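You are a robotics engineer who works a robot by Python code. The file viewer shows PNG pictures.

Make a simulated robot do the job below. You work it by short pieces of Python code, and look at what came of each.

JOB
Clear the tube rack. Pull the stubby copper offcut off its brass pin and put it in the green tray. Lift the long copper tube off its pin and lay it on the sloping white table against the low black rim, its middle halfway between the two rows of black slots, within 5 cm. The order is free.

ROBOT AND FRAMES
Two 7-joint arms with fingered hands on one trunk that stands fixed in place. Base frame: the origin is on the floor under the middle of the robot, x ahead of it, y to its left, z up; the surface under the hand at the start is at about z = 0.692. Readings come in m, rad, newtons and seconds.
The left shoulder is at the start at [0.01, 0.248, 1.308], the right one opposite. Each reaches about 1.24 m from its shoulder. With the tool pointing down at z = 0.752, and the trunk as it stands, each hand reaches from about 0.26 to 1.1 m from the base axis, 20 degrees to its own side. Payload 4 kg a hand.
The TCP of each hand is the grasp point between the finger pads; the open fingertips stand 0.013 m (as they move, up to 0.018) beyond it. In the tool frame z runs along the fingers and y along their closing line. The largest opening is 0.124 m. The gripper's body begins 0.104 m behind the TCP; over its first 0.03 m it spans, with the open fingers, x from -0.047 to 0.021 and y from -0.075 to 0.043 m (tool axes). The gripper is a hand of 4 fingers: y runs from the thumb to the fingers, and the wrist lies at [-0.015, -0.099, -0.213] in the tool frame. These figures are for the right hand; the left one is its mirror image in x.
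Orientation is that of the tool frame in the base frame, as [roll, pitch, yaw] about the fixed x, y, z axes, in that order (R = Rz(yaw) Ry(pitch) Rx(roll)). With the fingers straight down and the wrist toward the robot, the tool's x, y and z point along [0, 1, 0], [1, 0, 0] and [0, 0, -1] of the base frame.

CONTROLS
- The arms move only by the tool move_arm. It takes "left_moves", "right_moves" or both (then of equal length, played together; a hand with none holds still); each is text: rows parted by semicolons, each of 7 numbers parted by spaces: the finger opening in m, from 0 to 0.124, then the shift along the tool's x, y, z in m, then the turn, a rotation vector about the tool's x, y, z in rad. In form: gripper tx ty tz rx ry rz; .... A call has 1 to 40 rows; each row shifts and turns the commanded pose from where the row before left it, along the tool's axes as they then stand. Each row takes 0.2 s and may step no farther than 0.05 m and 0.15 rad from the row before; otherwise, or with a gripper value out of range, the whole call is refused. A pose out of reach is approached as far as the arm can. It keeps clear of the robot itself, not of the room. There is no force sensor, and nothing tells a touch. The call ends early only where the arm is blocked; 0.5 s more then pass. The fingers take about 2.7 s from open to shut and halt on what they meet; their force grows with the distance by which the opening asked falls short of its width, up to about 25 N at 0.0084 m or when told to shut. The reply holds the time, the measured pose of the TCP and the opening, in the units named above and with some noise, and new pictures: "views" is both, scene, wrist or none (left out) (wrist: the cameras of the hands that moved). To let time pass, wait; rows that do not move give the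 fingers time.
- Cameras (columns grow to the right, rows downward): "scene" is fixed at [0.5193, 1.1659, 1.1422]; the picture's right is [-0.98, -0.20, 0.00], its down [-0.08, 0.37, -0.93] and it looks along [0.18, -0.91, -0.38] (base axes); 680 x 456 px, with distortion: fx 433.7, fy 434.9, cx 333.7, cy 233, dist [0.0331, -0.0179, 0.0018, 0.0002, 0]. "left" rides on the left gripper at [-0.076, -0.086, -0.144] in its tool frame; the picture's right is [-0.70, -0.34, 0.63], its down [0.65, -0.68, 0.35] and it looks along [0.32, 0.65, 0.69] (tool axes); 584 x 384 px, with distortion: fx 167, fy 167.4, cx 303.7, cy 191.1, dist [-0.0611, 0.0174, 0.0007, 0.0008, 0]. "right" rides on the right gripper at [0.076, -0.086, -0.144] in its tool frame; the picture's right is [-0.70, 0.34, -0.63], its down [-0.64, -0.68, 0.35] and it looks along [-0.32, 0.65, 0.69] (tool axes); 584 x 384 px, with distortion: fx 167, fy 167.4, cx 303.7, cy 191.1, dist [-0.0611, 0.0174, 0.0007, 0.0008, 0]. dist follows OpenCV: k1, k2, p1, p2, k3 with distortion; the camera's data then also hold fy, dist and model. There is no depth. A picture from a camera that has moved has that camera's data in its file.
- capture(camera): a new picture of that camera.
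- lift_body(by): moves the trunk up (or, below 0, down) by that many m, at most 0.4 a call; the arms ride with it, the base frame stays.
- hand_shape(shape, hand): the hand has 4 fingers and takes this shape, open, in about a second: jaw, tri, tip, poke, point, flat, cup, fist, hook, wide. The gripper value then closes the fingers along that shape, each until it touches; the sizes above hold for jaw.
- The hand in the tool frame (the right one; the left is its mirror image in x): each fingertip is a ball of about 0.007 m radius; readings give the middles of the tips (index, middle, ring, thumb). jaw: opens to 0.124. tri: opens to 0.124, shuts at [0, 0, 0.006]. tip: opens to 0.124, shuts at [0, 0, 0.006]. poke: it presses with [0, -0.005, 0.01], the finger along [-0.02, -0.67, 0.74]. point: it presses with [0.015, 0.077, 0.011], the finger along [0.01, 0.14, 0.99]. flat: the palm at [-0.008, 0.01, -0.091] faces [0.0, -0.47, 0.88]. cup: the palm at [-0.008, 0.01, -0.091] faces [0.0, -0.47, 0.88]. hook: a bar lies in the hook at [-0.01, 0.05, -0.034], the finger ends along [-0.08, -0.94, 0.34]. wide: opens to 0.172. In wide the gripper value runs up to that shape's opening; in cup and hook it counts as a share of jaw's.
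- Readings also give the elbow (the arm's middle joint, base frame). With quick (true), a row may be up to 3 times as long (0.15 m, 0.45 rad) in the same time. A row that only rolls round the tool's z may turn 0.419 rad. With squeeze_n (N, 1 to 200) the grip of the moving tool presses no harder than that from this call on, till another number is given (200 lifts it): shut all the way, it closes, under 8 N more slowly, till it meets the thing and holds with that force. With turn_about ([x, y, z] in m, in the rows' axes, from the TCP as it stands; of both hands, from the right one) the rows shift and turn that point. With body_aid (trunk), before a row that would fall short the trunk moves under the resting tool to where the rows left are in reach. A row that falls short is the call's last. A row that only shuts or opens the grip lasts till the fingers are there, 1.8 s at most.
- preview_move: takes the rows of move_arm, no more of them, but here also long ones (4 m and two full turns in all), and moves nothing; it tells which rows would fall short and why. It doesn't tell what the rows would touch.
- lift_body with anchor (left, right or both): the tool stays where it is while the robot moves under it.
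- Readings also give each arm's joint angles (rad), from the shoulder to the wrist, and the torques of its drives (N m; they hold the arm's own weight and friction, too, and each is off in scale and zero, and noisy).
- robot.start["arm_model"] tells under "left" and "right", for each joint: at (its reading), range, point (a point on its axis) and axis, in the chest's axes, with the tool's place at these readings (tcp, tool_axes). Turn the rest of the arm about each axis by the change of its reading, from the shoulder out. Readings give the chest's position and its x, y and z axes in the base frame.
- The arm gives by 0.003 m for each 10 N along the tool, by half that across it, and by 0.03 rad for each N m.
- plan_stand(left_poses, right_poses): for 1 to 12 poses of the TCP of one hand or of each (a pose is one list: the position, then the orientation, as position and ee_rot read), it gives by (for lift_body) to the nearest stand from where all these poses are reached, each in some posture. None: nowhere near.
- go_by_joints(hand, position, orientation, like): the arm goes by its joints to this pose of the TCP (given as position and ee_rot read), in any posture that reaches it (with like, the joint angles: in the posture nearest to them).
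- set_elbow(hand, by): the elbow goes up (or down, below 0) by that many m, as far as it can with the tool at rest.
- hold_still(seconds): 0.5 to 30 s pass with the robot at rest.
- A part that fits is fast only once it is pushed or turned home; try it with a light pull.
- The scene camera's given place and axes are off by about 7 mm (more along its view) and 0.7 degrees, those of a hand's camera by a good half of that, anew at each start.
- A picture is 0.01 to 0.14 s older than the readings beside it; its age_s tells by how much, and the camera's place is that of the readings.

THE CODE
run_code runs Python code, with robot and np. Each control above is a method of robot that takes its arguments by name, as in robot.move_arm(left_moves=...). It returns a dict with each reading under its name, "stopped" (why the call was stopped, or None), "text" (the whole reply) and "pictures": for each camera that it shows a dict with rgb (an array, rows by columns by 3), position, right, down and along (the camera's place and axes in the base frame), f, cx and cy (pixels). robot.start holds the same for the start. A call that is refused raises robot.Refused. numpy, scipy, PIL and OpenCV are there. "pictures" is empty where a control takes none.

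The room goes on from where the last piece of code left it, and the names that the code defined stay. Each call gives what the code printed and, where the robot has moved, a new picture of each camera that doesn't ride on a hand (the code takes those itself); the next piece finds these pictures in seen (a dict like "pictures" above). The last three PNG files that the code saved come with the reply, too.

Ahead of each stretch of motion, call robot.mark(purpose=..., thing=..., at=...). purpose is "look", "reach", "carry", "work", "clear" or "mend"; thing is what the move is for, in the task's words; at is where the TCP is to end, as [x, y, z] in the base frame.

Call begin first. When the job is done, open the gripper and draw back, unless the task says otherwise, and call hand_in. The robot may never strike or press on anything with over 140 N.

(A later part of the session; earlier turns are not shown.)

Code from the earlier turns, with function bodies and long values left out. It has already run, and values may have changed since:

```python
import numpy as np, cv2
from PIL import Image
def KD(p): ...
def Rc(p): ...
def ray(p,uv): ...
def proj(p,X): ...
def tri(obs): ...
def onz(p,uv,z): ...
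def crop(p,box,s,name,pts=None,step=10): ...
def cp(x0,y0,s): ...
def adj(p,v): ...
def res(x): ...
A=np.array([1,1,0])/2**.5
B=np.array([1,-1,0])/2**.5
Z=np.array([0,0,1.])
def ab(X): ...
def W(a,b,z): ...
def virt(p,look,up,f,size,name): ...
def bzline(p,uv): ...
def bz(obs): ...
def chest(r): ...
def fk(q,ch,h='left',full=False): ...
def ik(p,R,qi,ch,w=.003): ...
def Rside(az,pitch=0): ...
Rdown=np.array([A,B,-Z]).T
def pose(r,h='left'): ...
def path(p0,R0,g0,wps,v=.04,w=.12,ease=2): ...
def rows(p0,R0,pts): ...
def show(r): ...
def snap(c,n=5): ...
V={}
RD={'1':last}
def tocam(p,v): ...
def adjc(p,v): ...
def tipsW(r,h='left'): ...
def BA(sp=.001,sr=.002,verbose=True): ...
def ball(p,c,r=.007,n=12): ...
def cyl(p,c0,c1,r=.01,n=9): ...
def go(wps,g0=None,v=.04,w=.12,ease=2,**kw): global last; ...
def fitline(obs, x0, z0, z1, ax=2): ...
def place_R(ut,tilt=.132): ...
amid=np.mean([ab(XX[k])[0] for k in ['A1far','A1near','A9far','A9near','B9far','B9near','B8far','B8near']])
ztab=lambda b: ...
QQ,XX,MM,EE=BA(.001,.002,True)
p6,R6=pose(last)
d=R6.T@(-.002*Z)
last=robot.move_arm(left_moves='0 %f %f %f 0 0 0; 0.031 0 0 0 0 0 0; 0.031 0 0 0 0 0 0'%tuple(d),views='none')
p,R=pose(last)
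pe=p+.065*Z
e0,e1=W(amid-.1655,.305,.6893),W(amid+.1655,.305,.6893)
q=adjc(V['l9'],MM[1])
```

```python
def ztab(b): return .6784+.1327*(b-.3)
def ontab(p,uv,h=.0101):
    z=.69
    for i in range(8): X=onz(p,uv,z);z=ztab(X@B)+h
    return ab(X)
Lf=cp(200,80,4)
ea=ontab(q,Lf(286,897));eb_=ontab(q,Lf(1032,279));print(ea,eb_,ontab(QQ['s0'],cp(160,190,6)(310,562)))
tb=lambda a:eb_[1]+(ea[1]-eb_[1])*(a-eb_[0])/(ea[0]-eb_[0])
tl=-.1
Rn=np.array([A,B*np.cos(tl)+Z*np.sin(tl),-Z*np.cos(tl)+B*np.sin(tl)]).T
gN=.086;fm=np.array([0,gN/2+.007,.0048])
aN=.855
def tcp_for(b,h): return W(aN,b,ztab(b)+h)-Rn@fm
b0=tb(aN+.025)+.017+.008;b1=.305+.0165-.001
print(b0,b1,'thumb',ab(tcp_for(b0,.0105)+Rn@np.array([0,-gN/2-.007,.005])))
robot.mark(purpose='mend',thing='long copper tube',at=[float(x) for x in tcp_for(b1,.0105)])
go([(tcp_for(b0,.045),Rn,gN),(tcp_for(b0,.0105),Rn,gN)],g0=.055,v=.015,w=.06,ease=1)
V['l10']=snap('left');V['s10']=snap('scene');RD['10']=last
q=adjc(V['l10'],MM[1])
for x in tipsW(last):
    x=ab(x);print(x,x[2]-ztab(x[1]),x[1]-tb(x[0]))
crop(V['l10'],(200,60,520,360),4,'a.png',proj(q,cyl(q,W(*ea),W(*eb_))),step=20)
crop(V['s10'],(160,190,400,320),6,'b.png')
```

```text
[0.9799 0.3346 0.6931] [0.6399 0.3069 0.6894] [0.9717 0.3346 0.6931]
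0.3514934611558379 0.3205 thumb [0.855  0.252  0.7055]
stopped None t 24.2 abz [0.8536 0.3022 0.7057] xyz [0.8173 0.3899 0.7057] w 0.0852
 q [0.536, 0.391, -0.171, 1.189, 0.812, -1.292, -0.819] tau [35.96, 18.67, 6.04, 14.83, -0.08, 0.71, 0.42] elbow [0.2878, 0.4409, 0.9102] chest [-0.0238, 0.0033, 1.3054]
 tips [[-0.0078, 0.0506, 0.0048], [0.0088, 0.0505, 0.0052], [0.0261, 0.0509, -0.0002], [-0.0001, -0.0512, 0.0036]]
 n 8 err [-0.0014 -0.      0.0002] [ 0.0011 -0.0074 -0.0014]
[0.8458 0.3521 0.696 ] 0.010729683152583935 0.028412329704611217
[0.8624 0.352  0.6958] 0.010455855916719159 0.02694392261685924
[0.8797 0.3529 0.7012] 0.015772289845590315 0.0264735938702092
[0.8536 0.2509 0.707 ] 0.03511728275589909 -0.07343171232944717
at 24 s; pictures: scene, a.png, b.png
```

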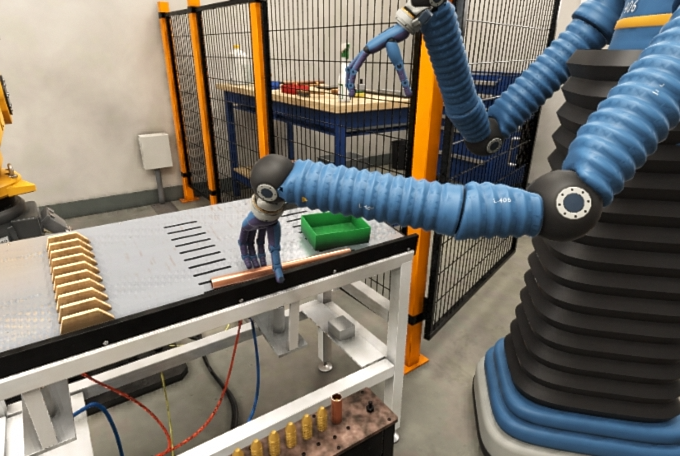

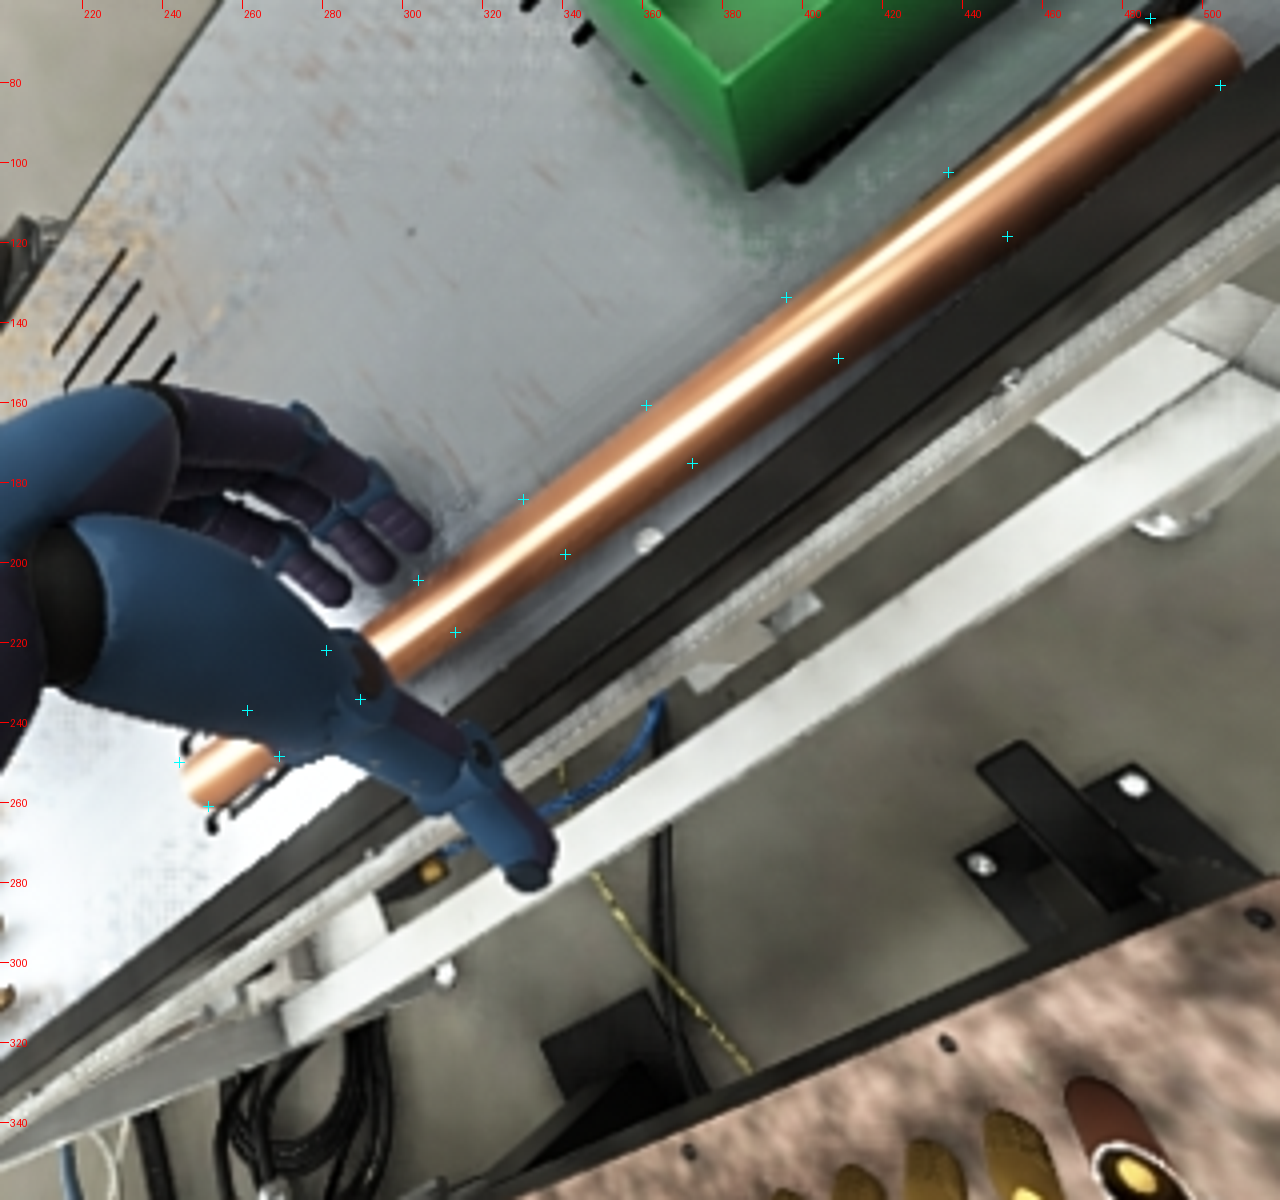

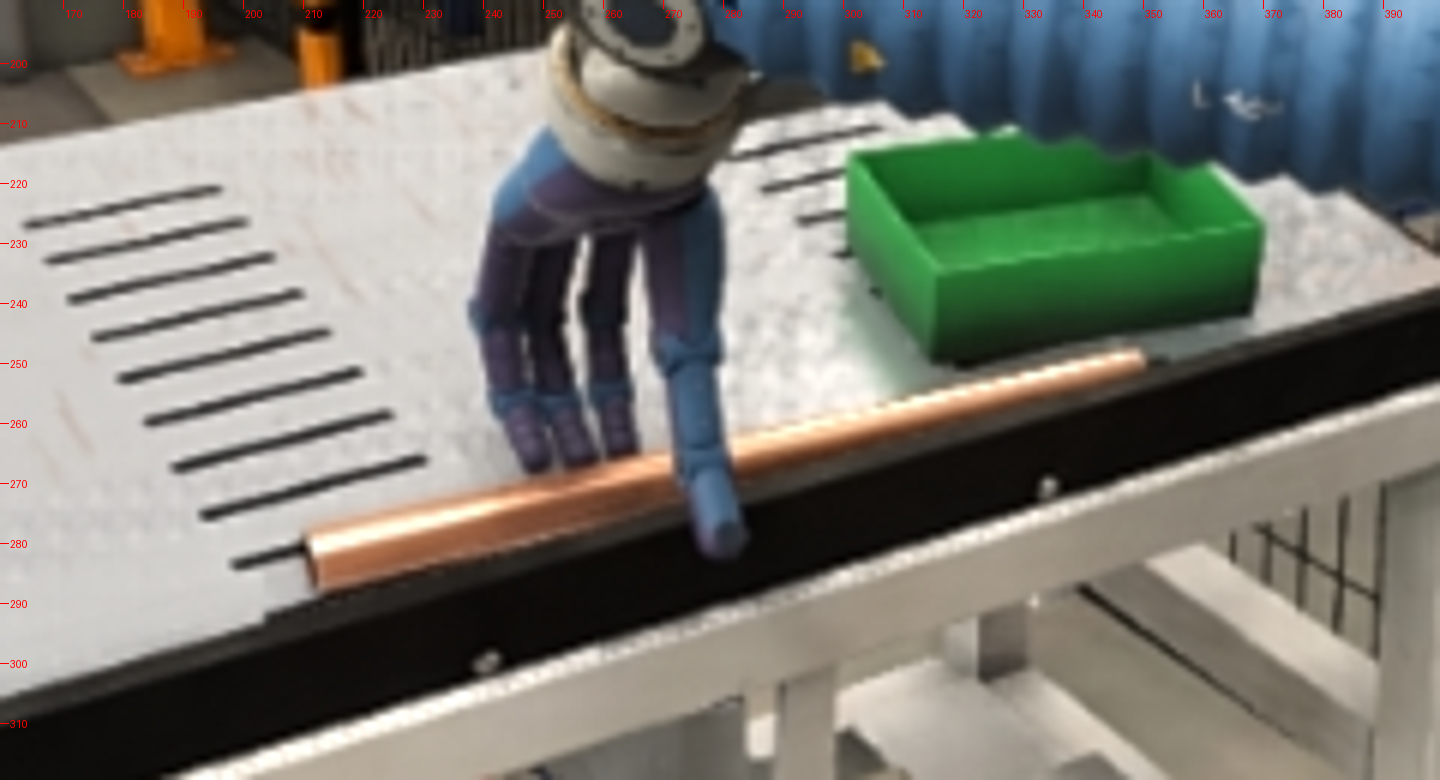

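```python
p,R=pose(last)
go([(p+W(0,-.0312,-.0312*.1327+.0005),R,gN)],g0=gN,v=.008,ease=1)
V['l11']=snap('left');V['s11']=snap('scene');RD['11']=last
q=adjc(V['l11'],MM[1])
for x in tipsW(last):
    x=ab(x);print(x,x[2]-ztab(x[1]))
crop(V['l11'],(200,40,520,360),4,'a.png',proj(q,cyl(q,e0,e1)),step=20)
crop(V['s11'],(160,190,400,320),6,'b.png',proj(QQ['s0'],cyl(QQ['s0'],e0,e1)))
```

```text
stopped None t 25.5 abz [0.8547 0.272  0.7022] xyz [0.7967 0.412  0.7022] w 0.0859
 q [0.49, 0.421, -0.148, 1.232, 0.836, -1.299, -0.829] tau [35.78, 22.49, 5.73, 15.0, -0.14, 0.29, 0.38] elbow [0.2671, 0.4565, 0.9045] chest [-0.0238, 0.0034, 1.3054]
 tips [[-0.0081, 0.0511, 0.0049], [0.0087, 0.0512, 0.0055], [0.0261, 0.0509, -0.0002], [-0.0001, -0.0512, 0.0036]]
 n 5 err [0.0011 0.001  0.0001] [-0.0014  0.     -0.001 ]
[0.8465 0.3224 0.6925] 0.011080807258138536
[0.8633 0.3225 0.6919] 0.010547013975575448
[0.8807 0.3228 0.6977] 0.016299457359172043
[0.8547 0.2207 0.7035] 0.0355729225817929
at 25 s; pictures: scene, a.png, b.png
```

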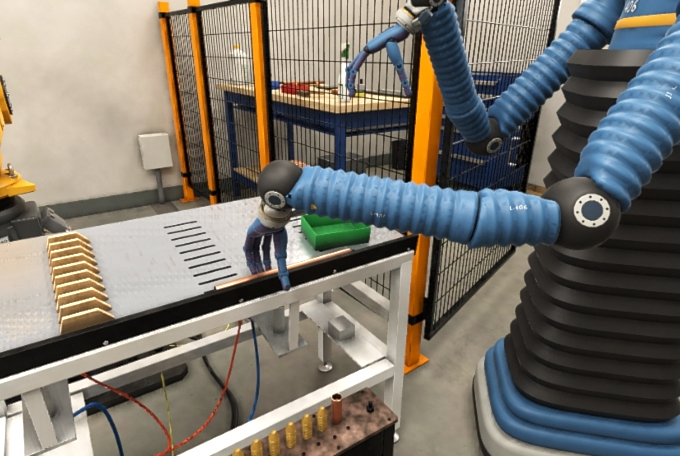

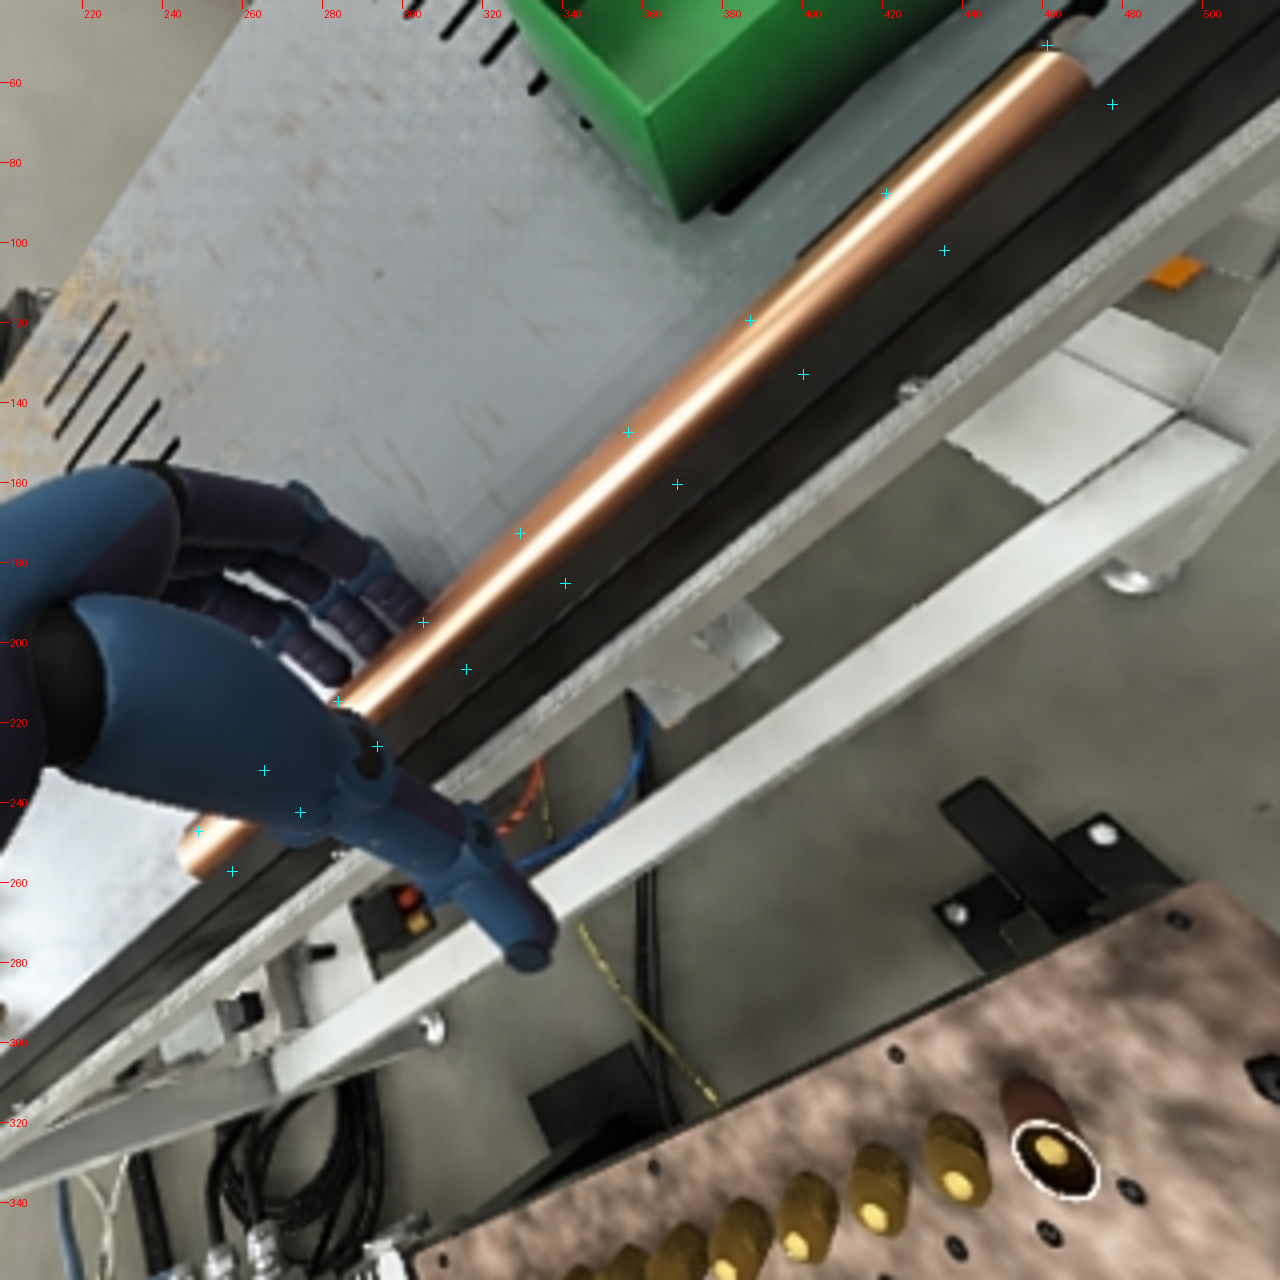

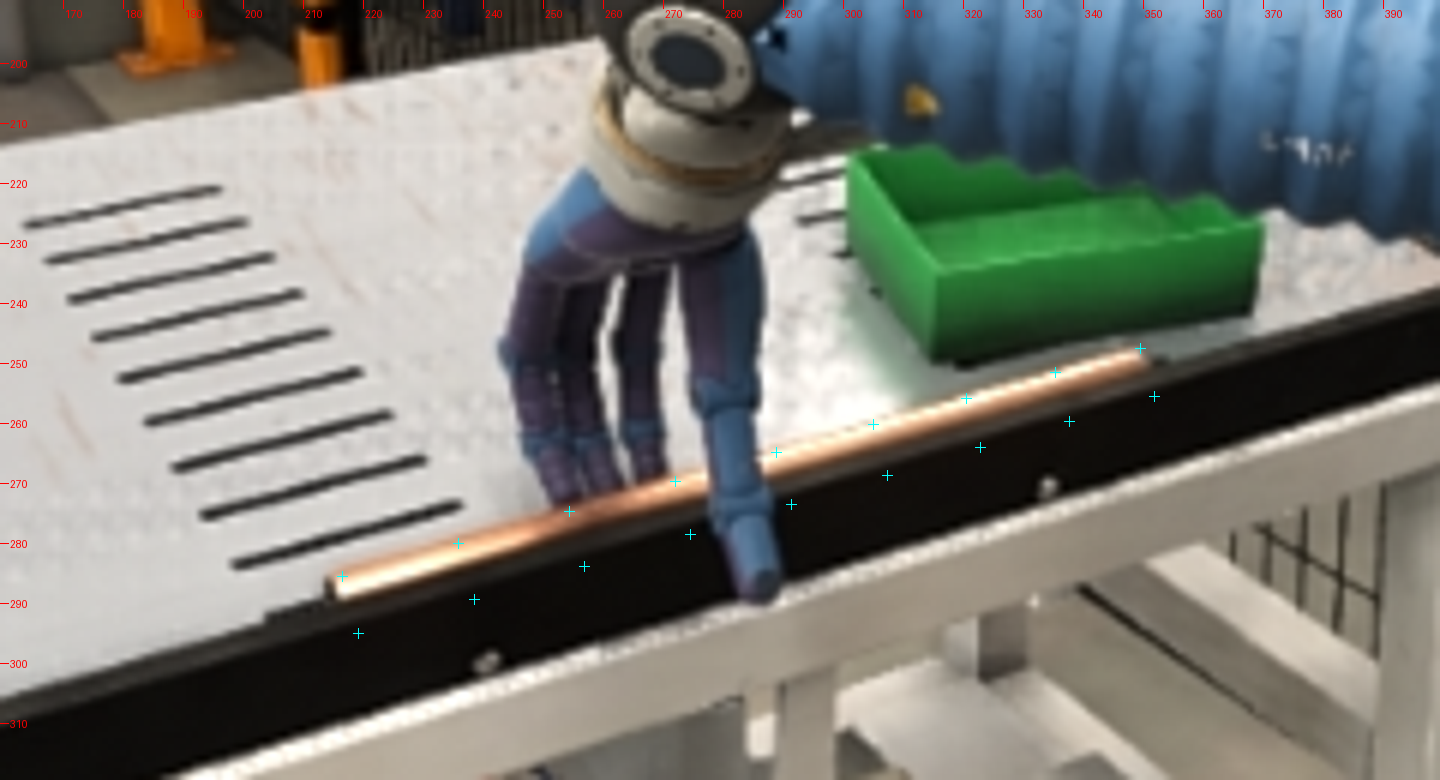

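```python
from scipy.ndimage import map_coordinates
def strip(p,aa,bb,zf):
    G=np.array([[W(a,b,zf(b)) for a in aa] for b in bb]);uv=proj(p,G.reshape(-1,3))
    return np.stack([map_coordinates(p['rgb'][...,c].astype(float),[uv[:,1],uv[:,0]],order=3).reshape(len(bb),len(aa)) for c in range(3)],-1)
aa=np.arange(.6,1.02,.0003);bb=np.arange(.345,.275,-.0002)
qs=dict(QQ['s0']);qs['rgb']=V['s11']['rgb']
im=np.vstack([strip(qs,aa,bb,lambda b:.697),strip(q,aa,bb,lambda b:.697)]).clip(0,255).astype('u1')
for j in (0,len(bb)):
    for b in (.295,.315,.325): im[j+int(round((.345-b)/.0002)),::6]=(0,255,255)
Image.fromarray(im).save('a.png')
```

```text
at 25 s; pictures: a.png
```

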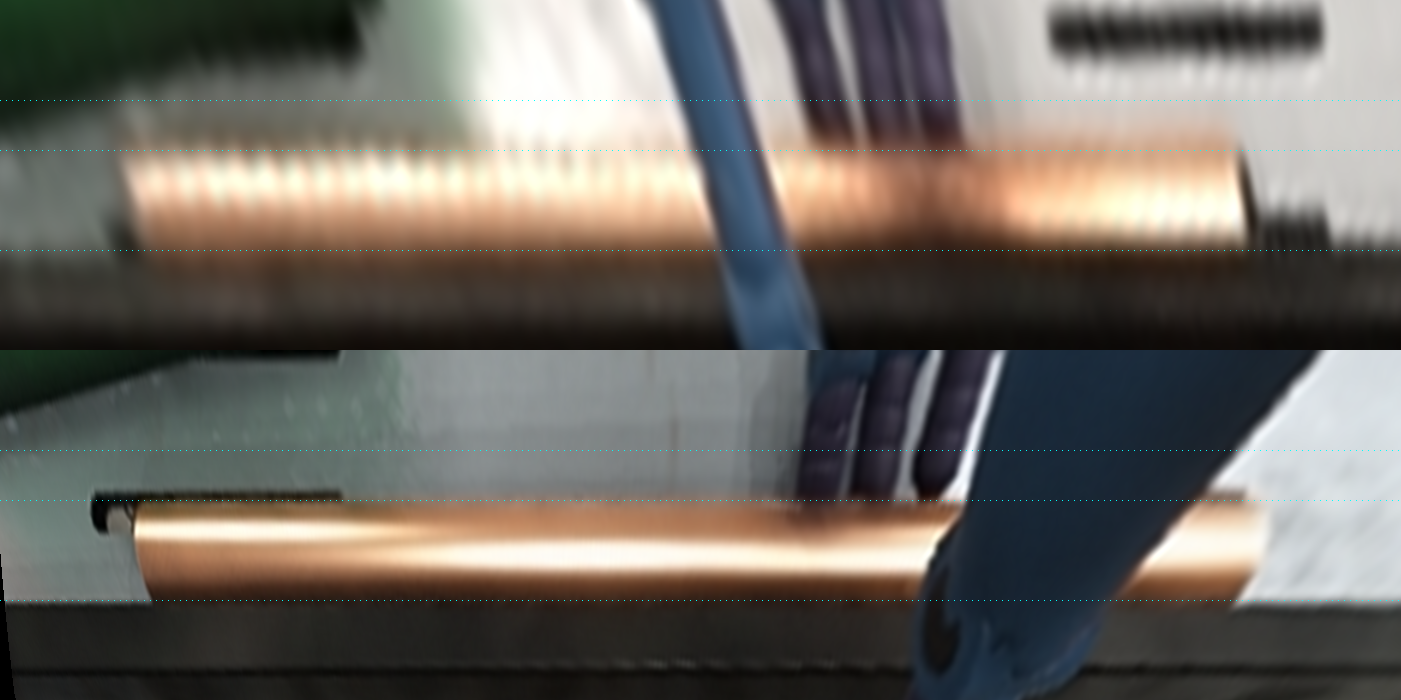

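```python
p,R=pose(last)
ST=XX['stub_top'].copy();print(ab(ST))
seq=[(p+W(0,-.0015,0),R,gN),(p+W(0,-.0015,0),R,gN),(p+W(0,.005,.002),R,gN),(p+W(0,.008,.015),R,gN),(p+W(0,.006,.035),R,gN)]
robot.mark(purpose='clear',thing='long copper tube',at=[float(x) for x in seq[-1][0]])
last=robot.move_arm(left_moves=rows(p,R,seq),views='none');show(last)
V['l12']=snap('left');V['s12']=snap('scene');RD['12']=last
q=adjc(V['l12'],MM[1]);qs['rgb']=V['s12']['rgb']
im=np.vstack([strip(qs,aa,bb,lambda b:.697),strip(q,aa,bb,lambda b:.697)]).clip(0,255).astype('u1')
for j in (0,len(bb)):
    for b in (.295,.315,.325): im[j+int(round((.345-b)/.0002)),::6]=(0,255,255)
Image.fromarray(im).save('a.png')
robot.mark(purpose='reach',thing='stubby copper offcut',at=[float(x) for x in ST-.014*Z])
go([(W(.84,.19,.735),R,gN),(W(.82,.11,.65),Rdown,gN),(ST+.05*Z,Rdown,gN)],g0=gN,v=.04)
last=robot.hand_shape(shape='tri',hand='left');show(last)
V['l13']=snap('left');V['s13']=snap('scene');RD['13']=last
q=adjc(V['l13'],MM[1])
crop(V['l13'],(170,130,450,384),5,'b.png',proj(q,[XX[k] for k in XX if k[:3] in('hol','pin','stu')]+list(tipsW(last))),step=20)
crop(V['s13'],(240,300,420,456),7,'c.png',proj(QQ['s0'],tipsW(last)))
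```

```text
[0.8164 0.098  0.4971]
stopped None t 26.9 abz [0.8545 0.2787 0.7372] xyz [0.8013 0.4072 0.7372] w 0.085
 q [0.51, 0.429, -0.152, 1.279, 0.834, -1.346, -0.787] tau [37.07, 19.97, 4.81, 14.67, -0.06, 0.65, 0.38] elbow [0.2719, 0.4615, 0.9099] chest [-0.0241, 0.0034, 1.3054]
 tips [[-0.0081, 0.0496, 0.0053], [0.0097, 0.05, 0.0038], [0.0261, 0.0509, -0.0002], [-0.0001, -0.0512, 0.0036]]
stopped None t 29.2 abz [0.8154 0.0956 0.5501] xyz [0.6442 0.509  0.5501] w 0.0852
 q [0.161, 0.475, 0.035, 1.244, 1.044, -1.121, -1.131] tau [23.07, 28.49, 3.97, 14.38, 0.1, 0.58, 0.48] elbow [0.1189, 0.4859, 0.8576] chest [-0.0247, 0.0039, 1.3065]
 tips [[-0.0081, 0.0496, 0.0053], [0.0097, 0.05, 0.0038], [0.0261, 0.0509, -0.0002], [-0.0001, -0.0512, 0.0036]]
 n 10 err [-0.001  -0.0024  0.003 ] [-0.001   0.0032  0.0046]
stopped None t 30.1 abz [0.8152 0.0957 0.5503] xyz [0.6441 0.5087 0.5503] w 0.1223
 q [0.159, 0.475, 0.035, 1.246, 1.042, -1.121, -1.129] tau [23.88, 27.75, 4.13, 13.86, 0.08, 0.52, 0.5] elbow [0.1189, 0.4859, 0.8576] chest [-0.0248, 0.0038, 1.3064]
 tips [[-0.0091, 0.0686, 0.0054], [0.0087, 0.0692, 0.0054], [0.0238, -0.0105, -0.0631], [-0.0007, -0.069, 0.0012]]
at 30 s; pictures: scene, a.png, b.png, c.png
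```

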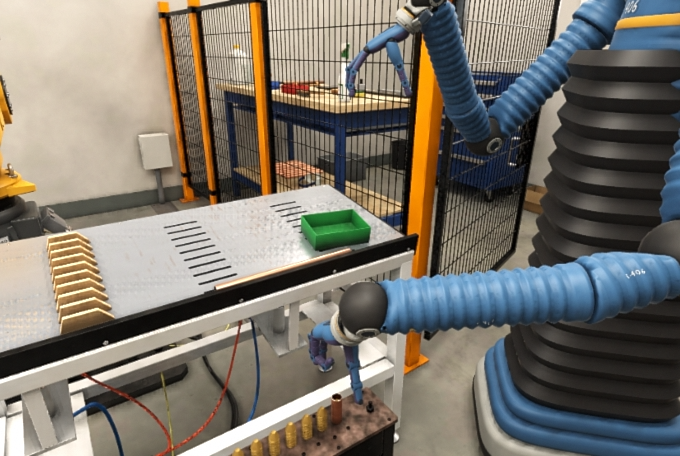

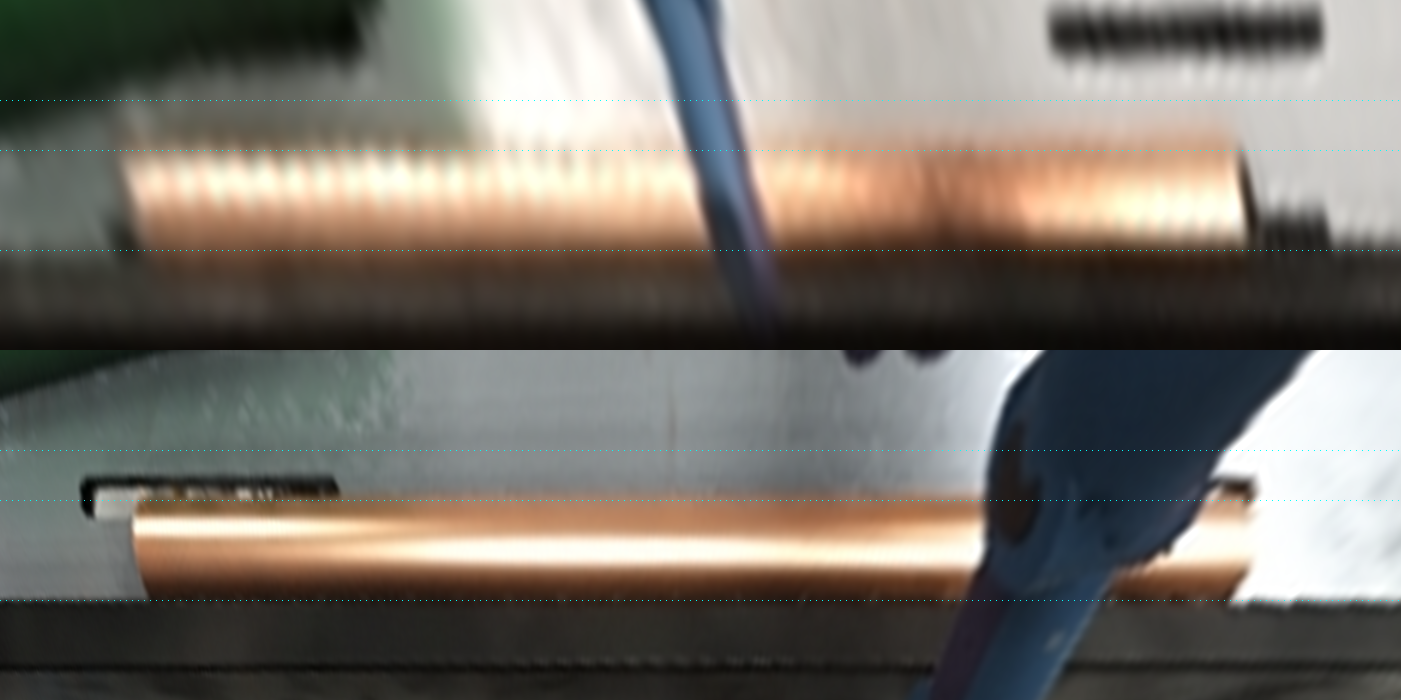

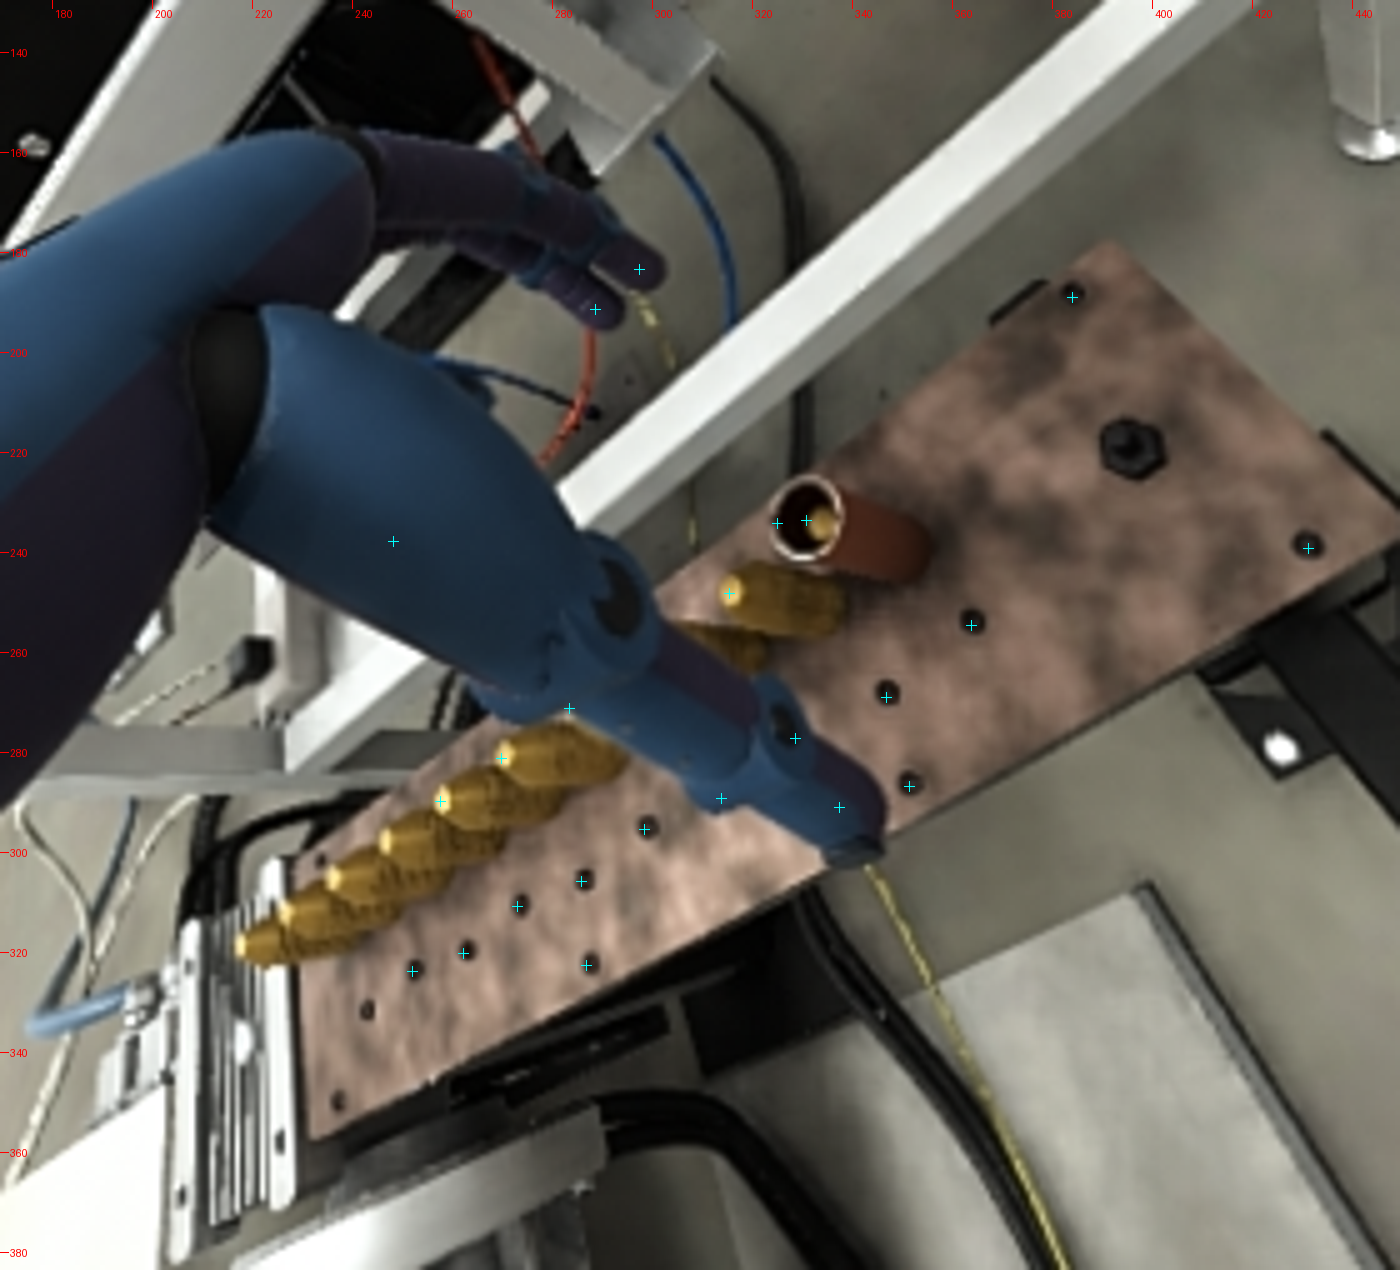

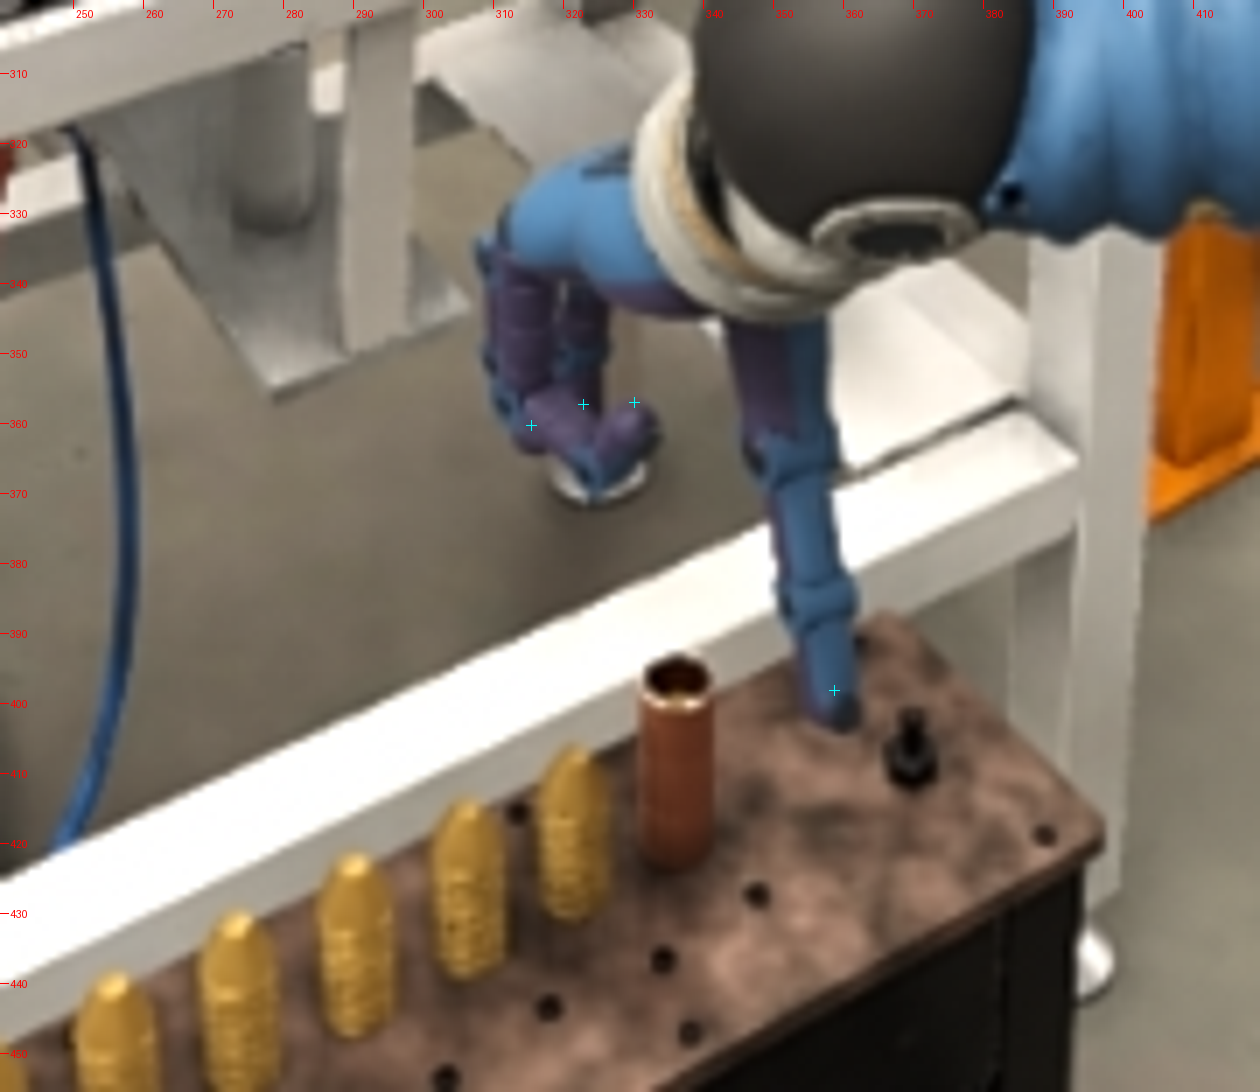

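```python
GS=W(.8164,.0984,.482)
go([(GS+.03*Z,Rdown,.06),(GS,Rdown,.042)],g0=.10,v=.012,ease=2)
V['l14']=snap('left');V['s14']=snap('scene');RD['14']=last
q=adjc(V['l14'],MM[1]);p,R=pose(last)
crop(V['l14'],(230,150,400,300),7,'b.png',proj(q,[XX[k] for k in XX if k[:3] in('hol','pin','stu')]+list(tipsW(last))+cyl(q,ST,ST-.058*Z,n=4)),step=20)
crop(V['s14'],(280,356,400,456),9,'c.png',proj(QQ['s0'],tipsW(last)))
print(R.T@(ST-p))
```

```text
stopped None t 32.2 abz [0.8147 0.0981 0.4789] xyz [0.6455 0.5067 0.4789] w 0.0432
 q [0.213, 0.433, 0.016, 1.045, 1.07, -1.031, -1.274] tau [25.12, 26.3, 4.17, 15.81, 0.16, 0.58, 0.21] elbow [0.1463, 0.4666, 0.8536] chest [-0.0248, 0.0038, 1.3065]
 tips [[-0.009, 0.0281, 0.0058], [0.0087, 0.0275, 0.004], [0.0227, -0.0095, -0.0671], [0.0001, -0.0307, 0.0073]]
 n 8 err [-0.0017 -0.0003 -0.0031] [-0.001   0.0032  0.0046]
[ 0.0016 -0.0002 -0.0182]
at 32 s; pictures: scene, b.png, c.png
```

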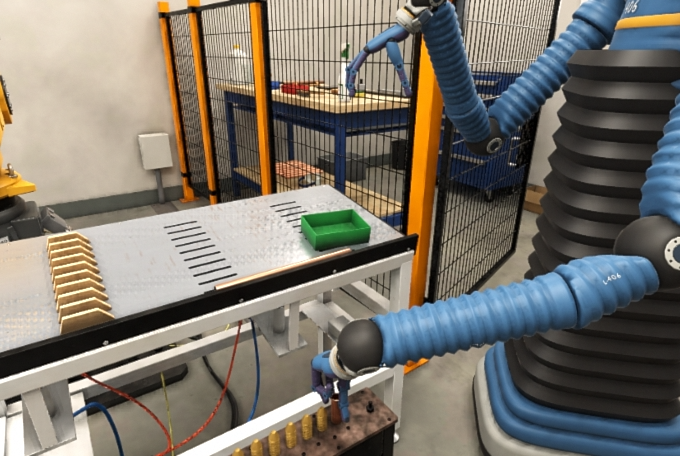

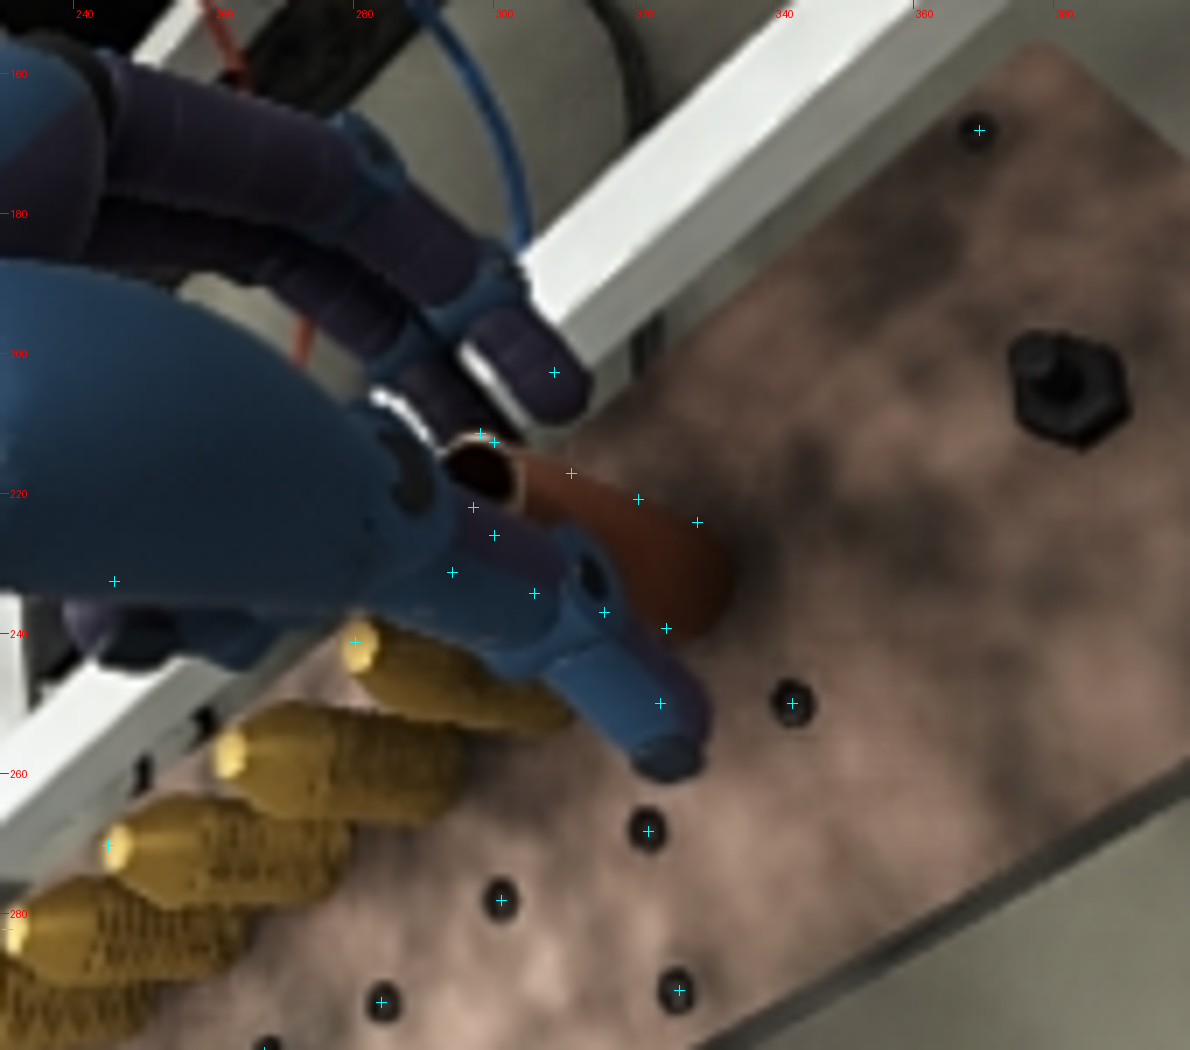

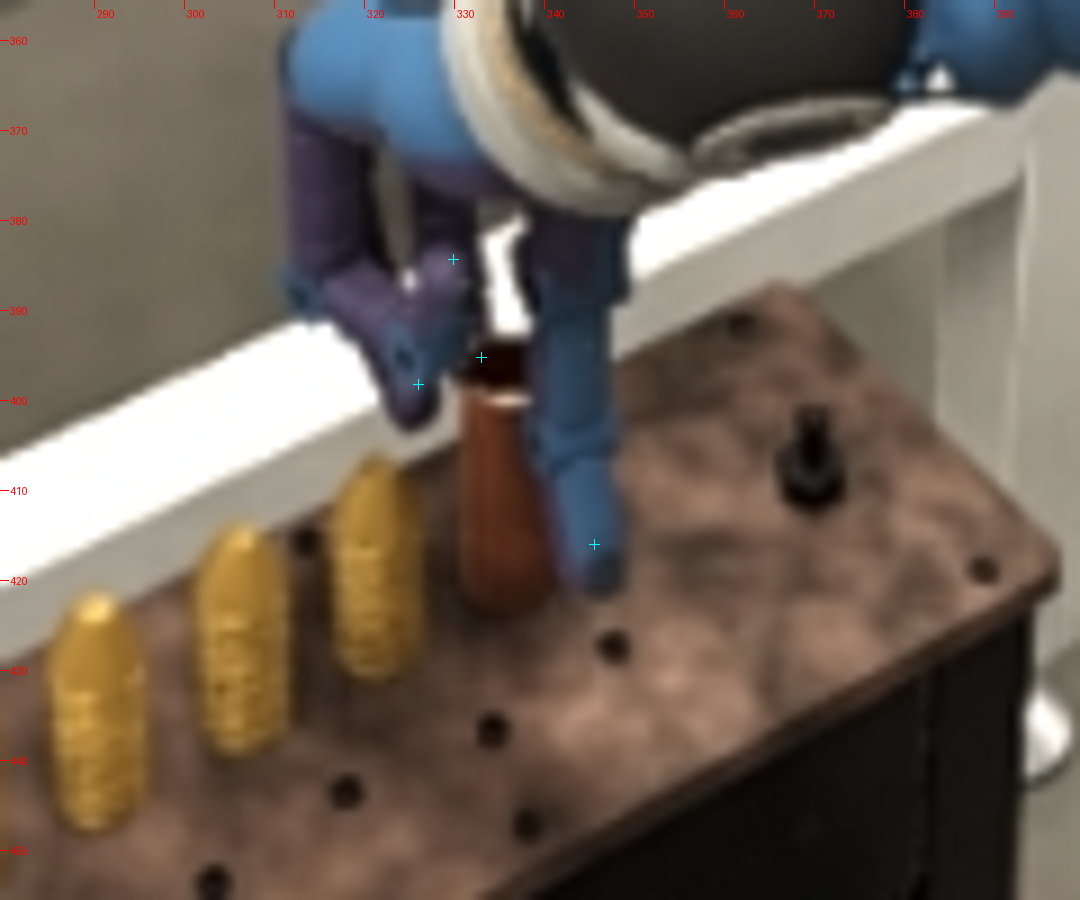

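```python
last=robot.move_arm(left_moves='0.036 0.001 0 0 0 0 0; 0 0 0 0 0 0 0',views='none');show(last)
V['l15']=snap('left');V['s15']=snap('scene');RD['15']=last
q=adjc(V['l15'],MM[1]);p,R=pose(last)
crop(V['l15'],(230,150,400,300),7,'b.png',proj(q,list(tipsW(last))+cyl(q,ST,ST-.058*Z,n=4)),step=20)
crop(V['s15'],(280,356,400,456),9,'c.png')
print(R.T@(ST-p))
```

```text
stopped None t 33.5 abz [0.8161 0.0933 0.4781] xyz [0.6431 0.5111 0.4781] w 0.0302
 q [0.209, 0.433, 0.024, 1.042, 1.087, -1.03, -1.295] tau [33.45, 18.11, 1.73, 19.32, 1.09, 1.64, 0.15] elbow [0.1438, 0.4673, 0.856] chest [-0.0275, 0.0051, 1.3061]
 tips [[-0.0083, 0.0175, 0.0036], [0.0093, 0.0172, 0.0024], [0.0233, -0.008, -0.0781], [-0.0013, -0.018, 0.0088]]
[ 0.0003  0.0049 -0.0189]
at 34 s; pictures: scene, b.png, c.png
```

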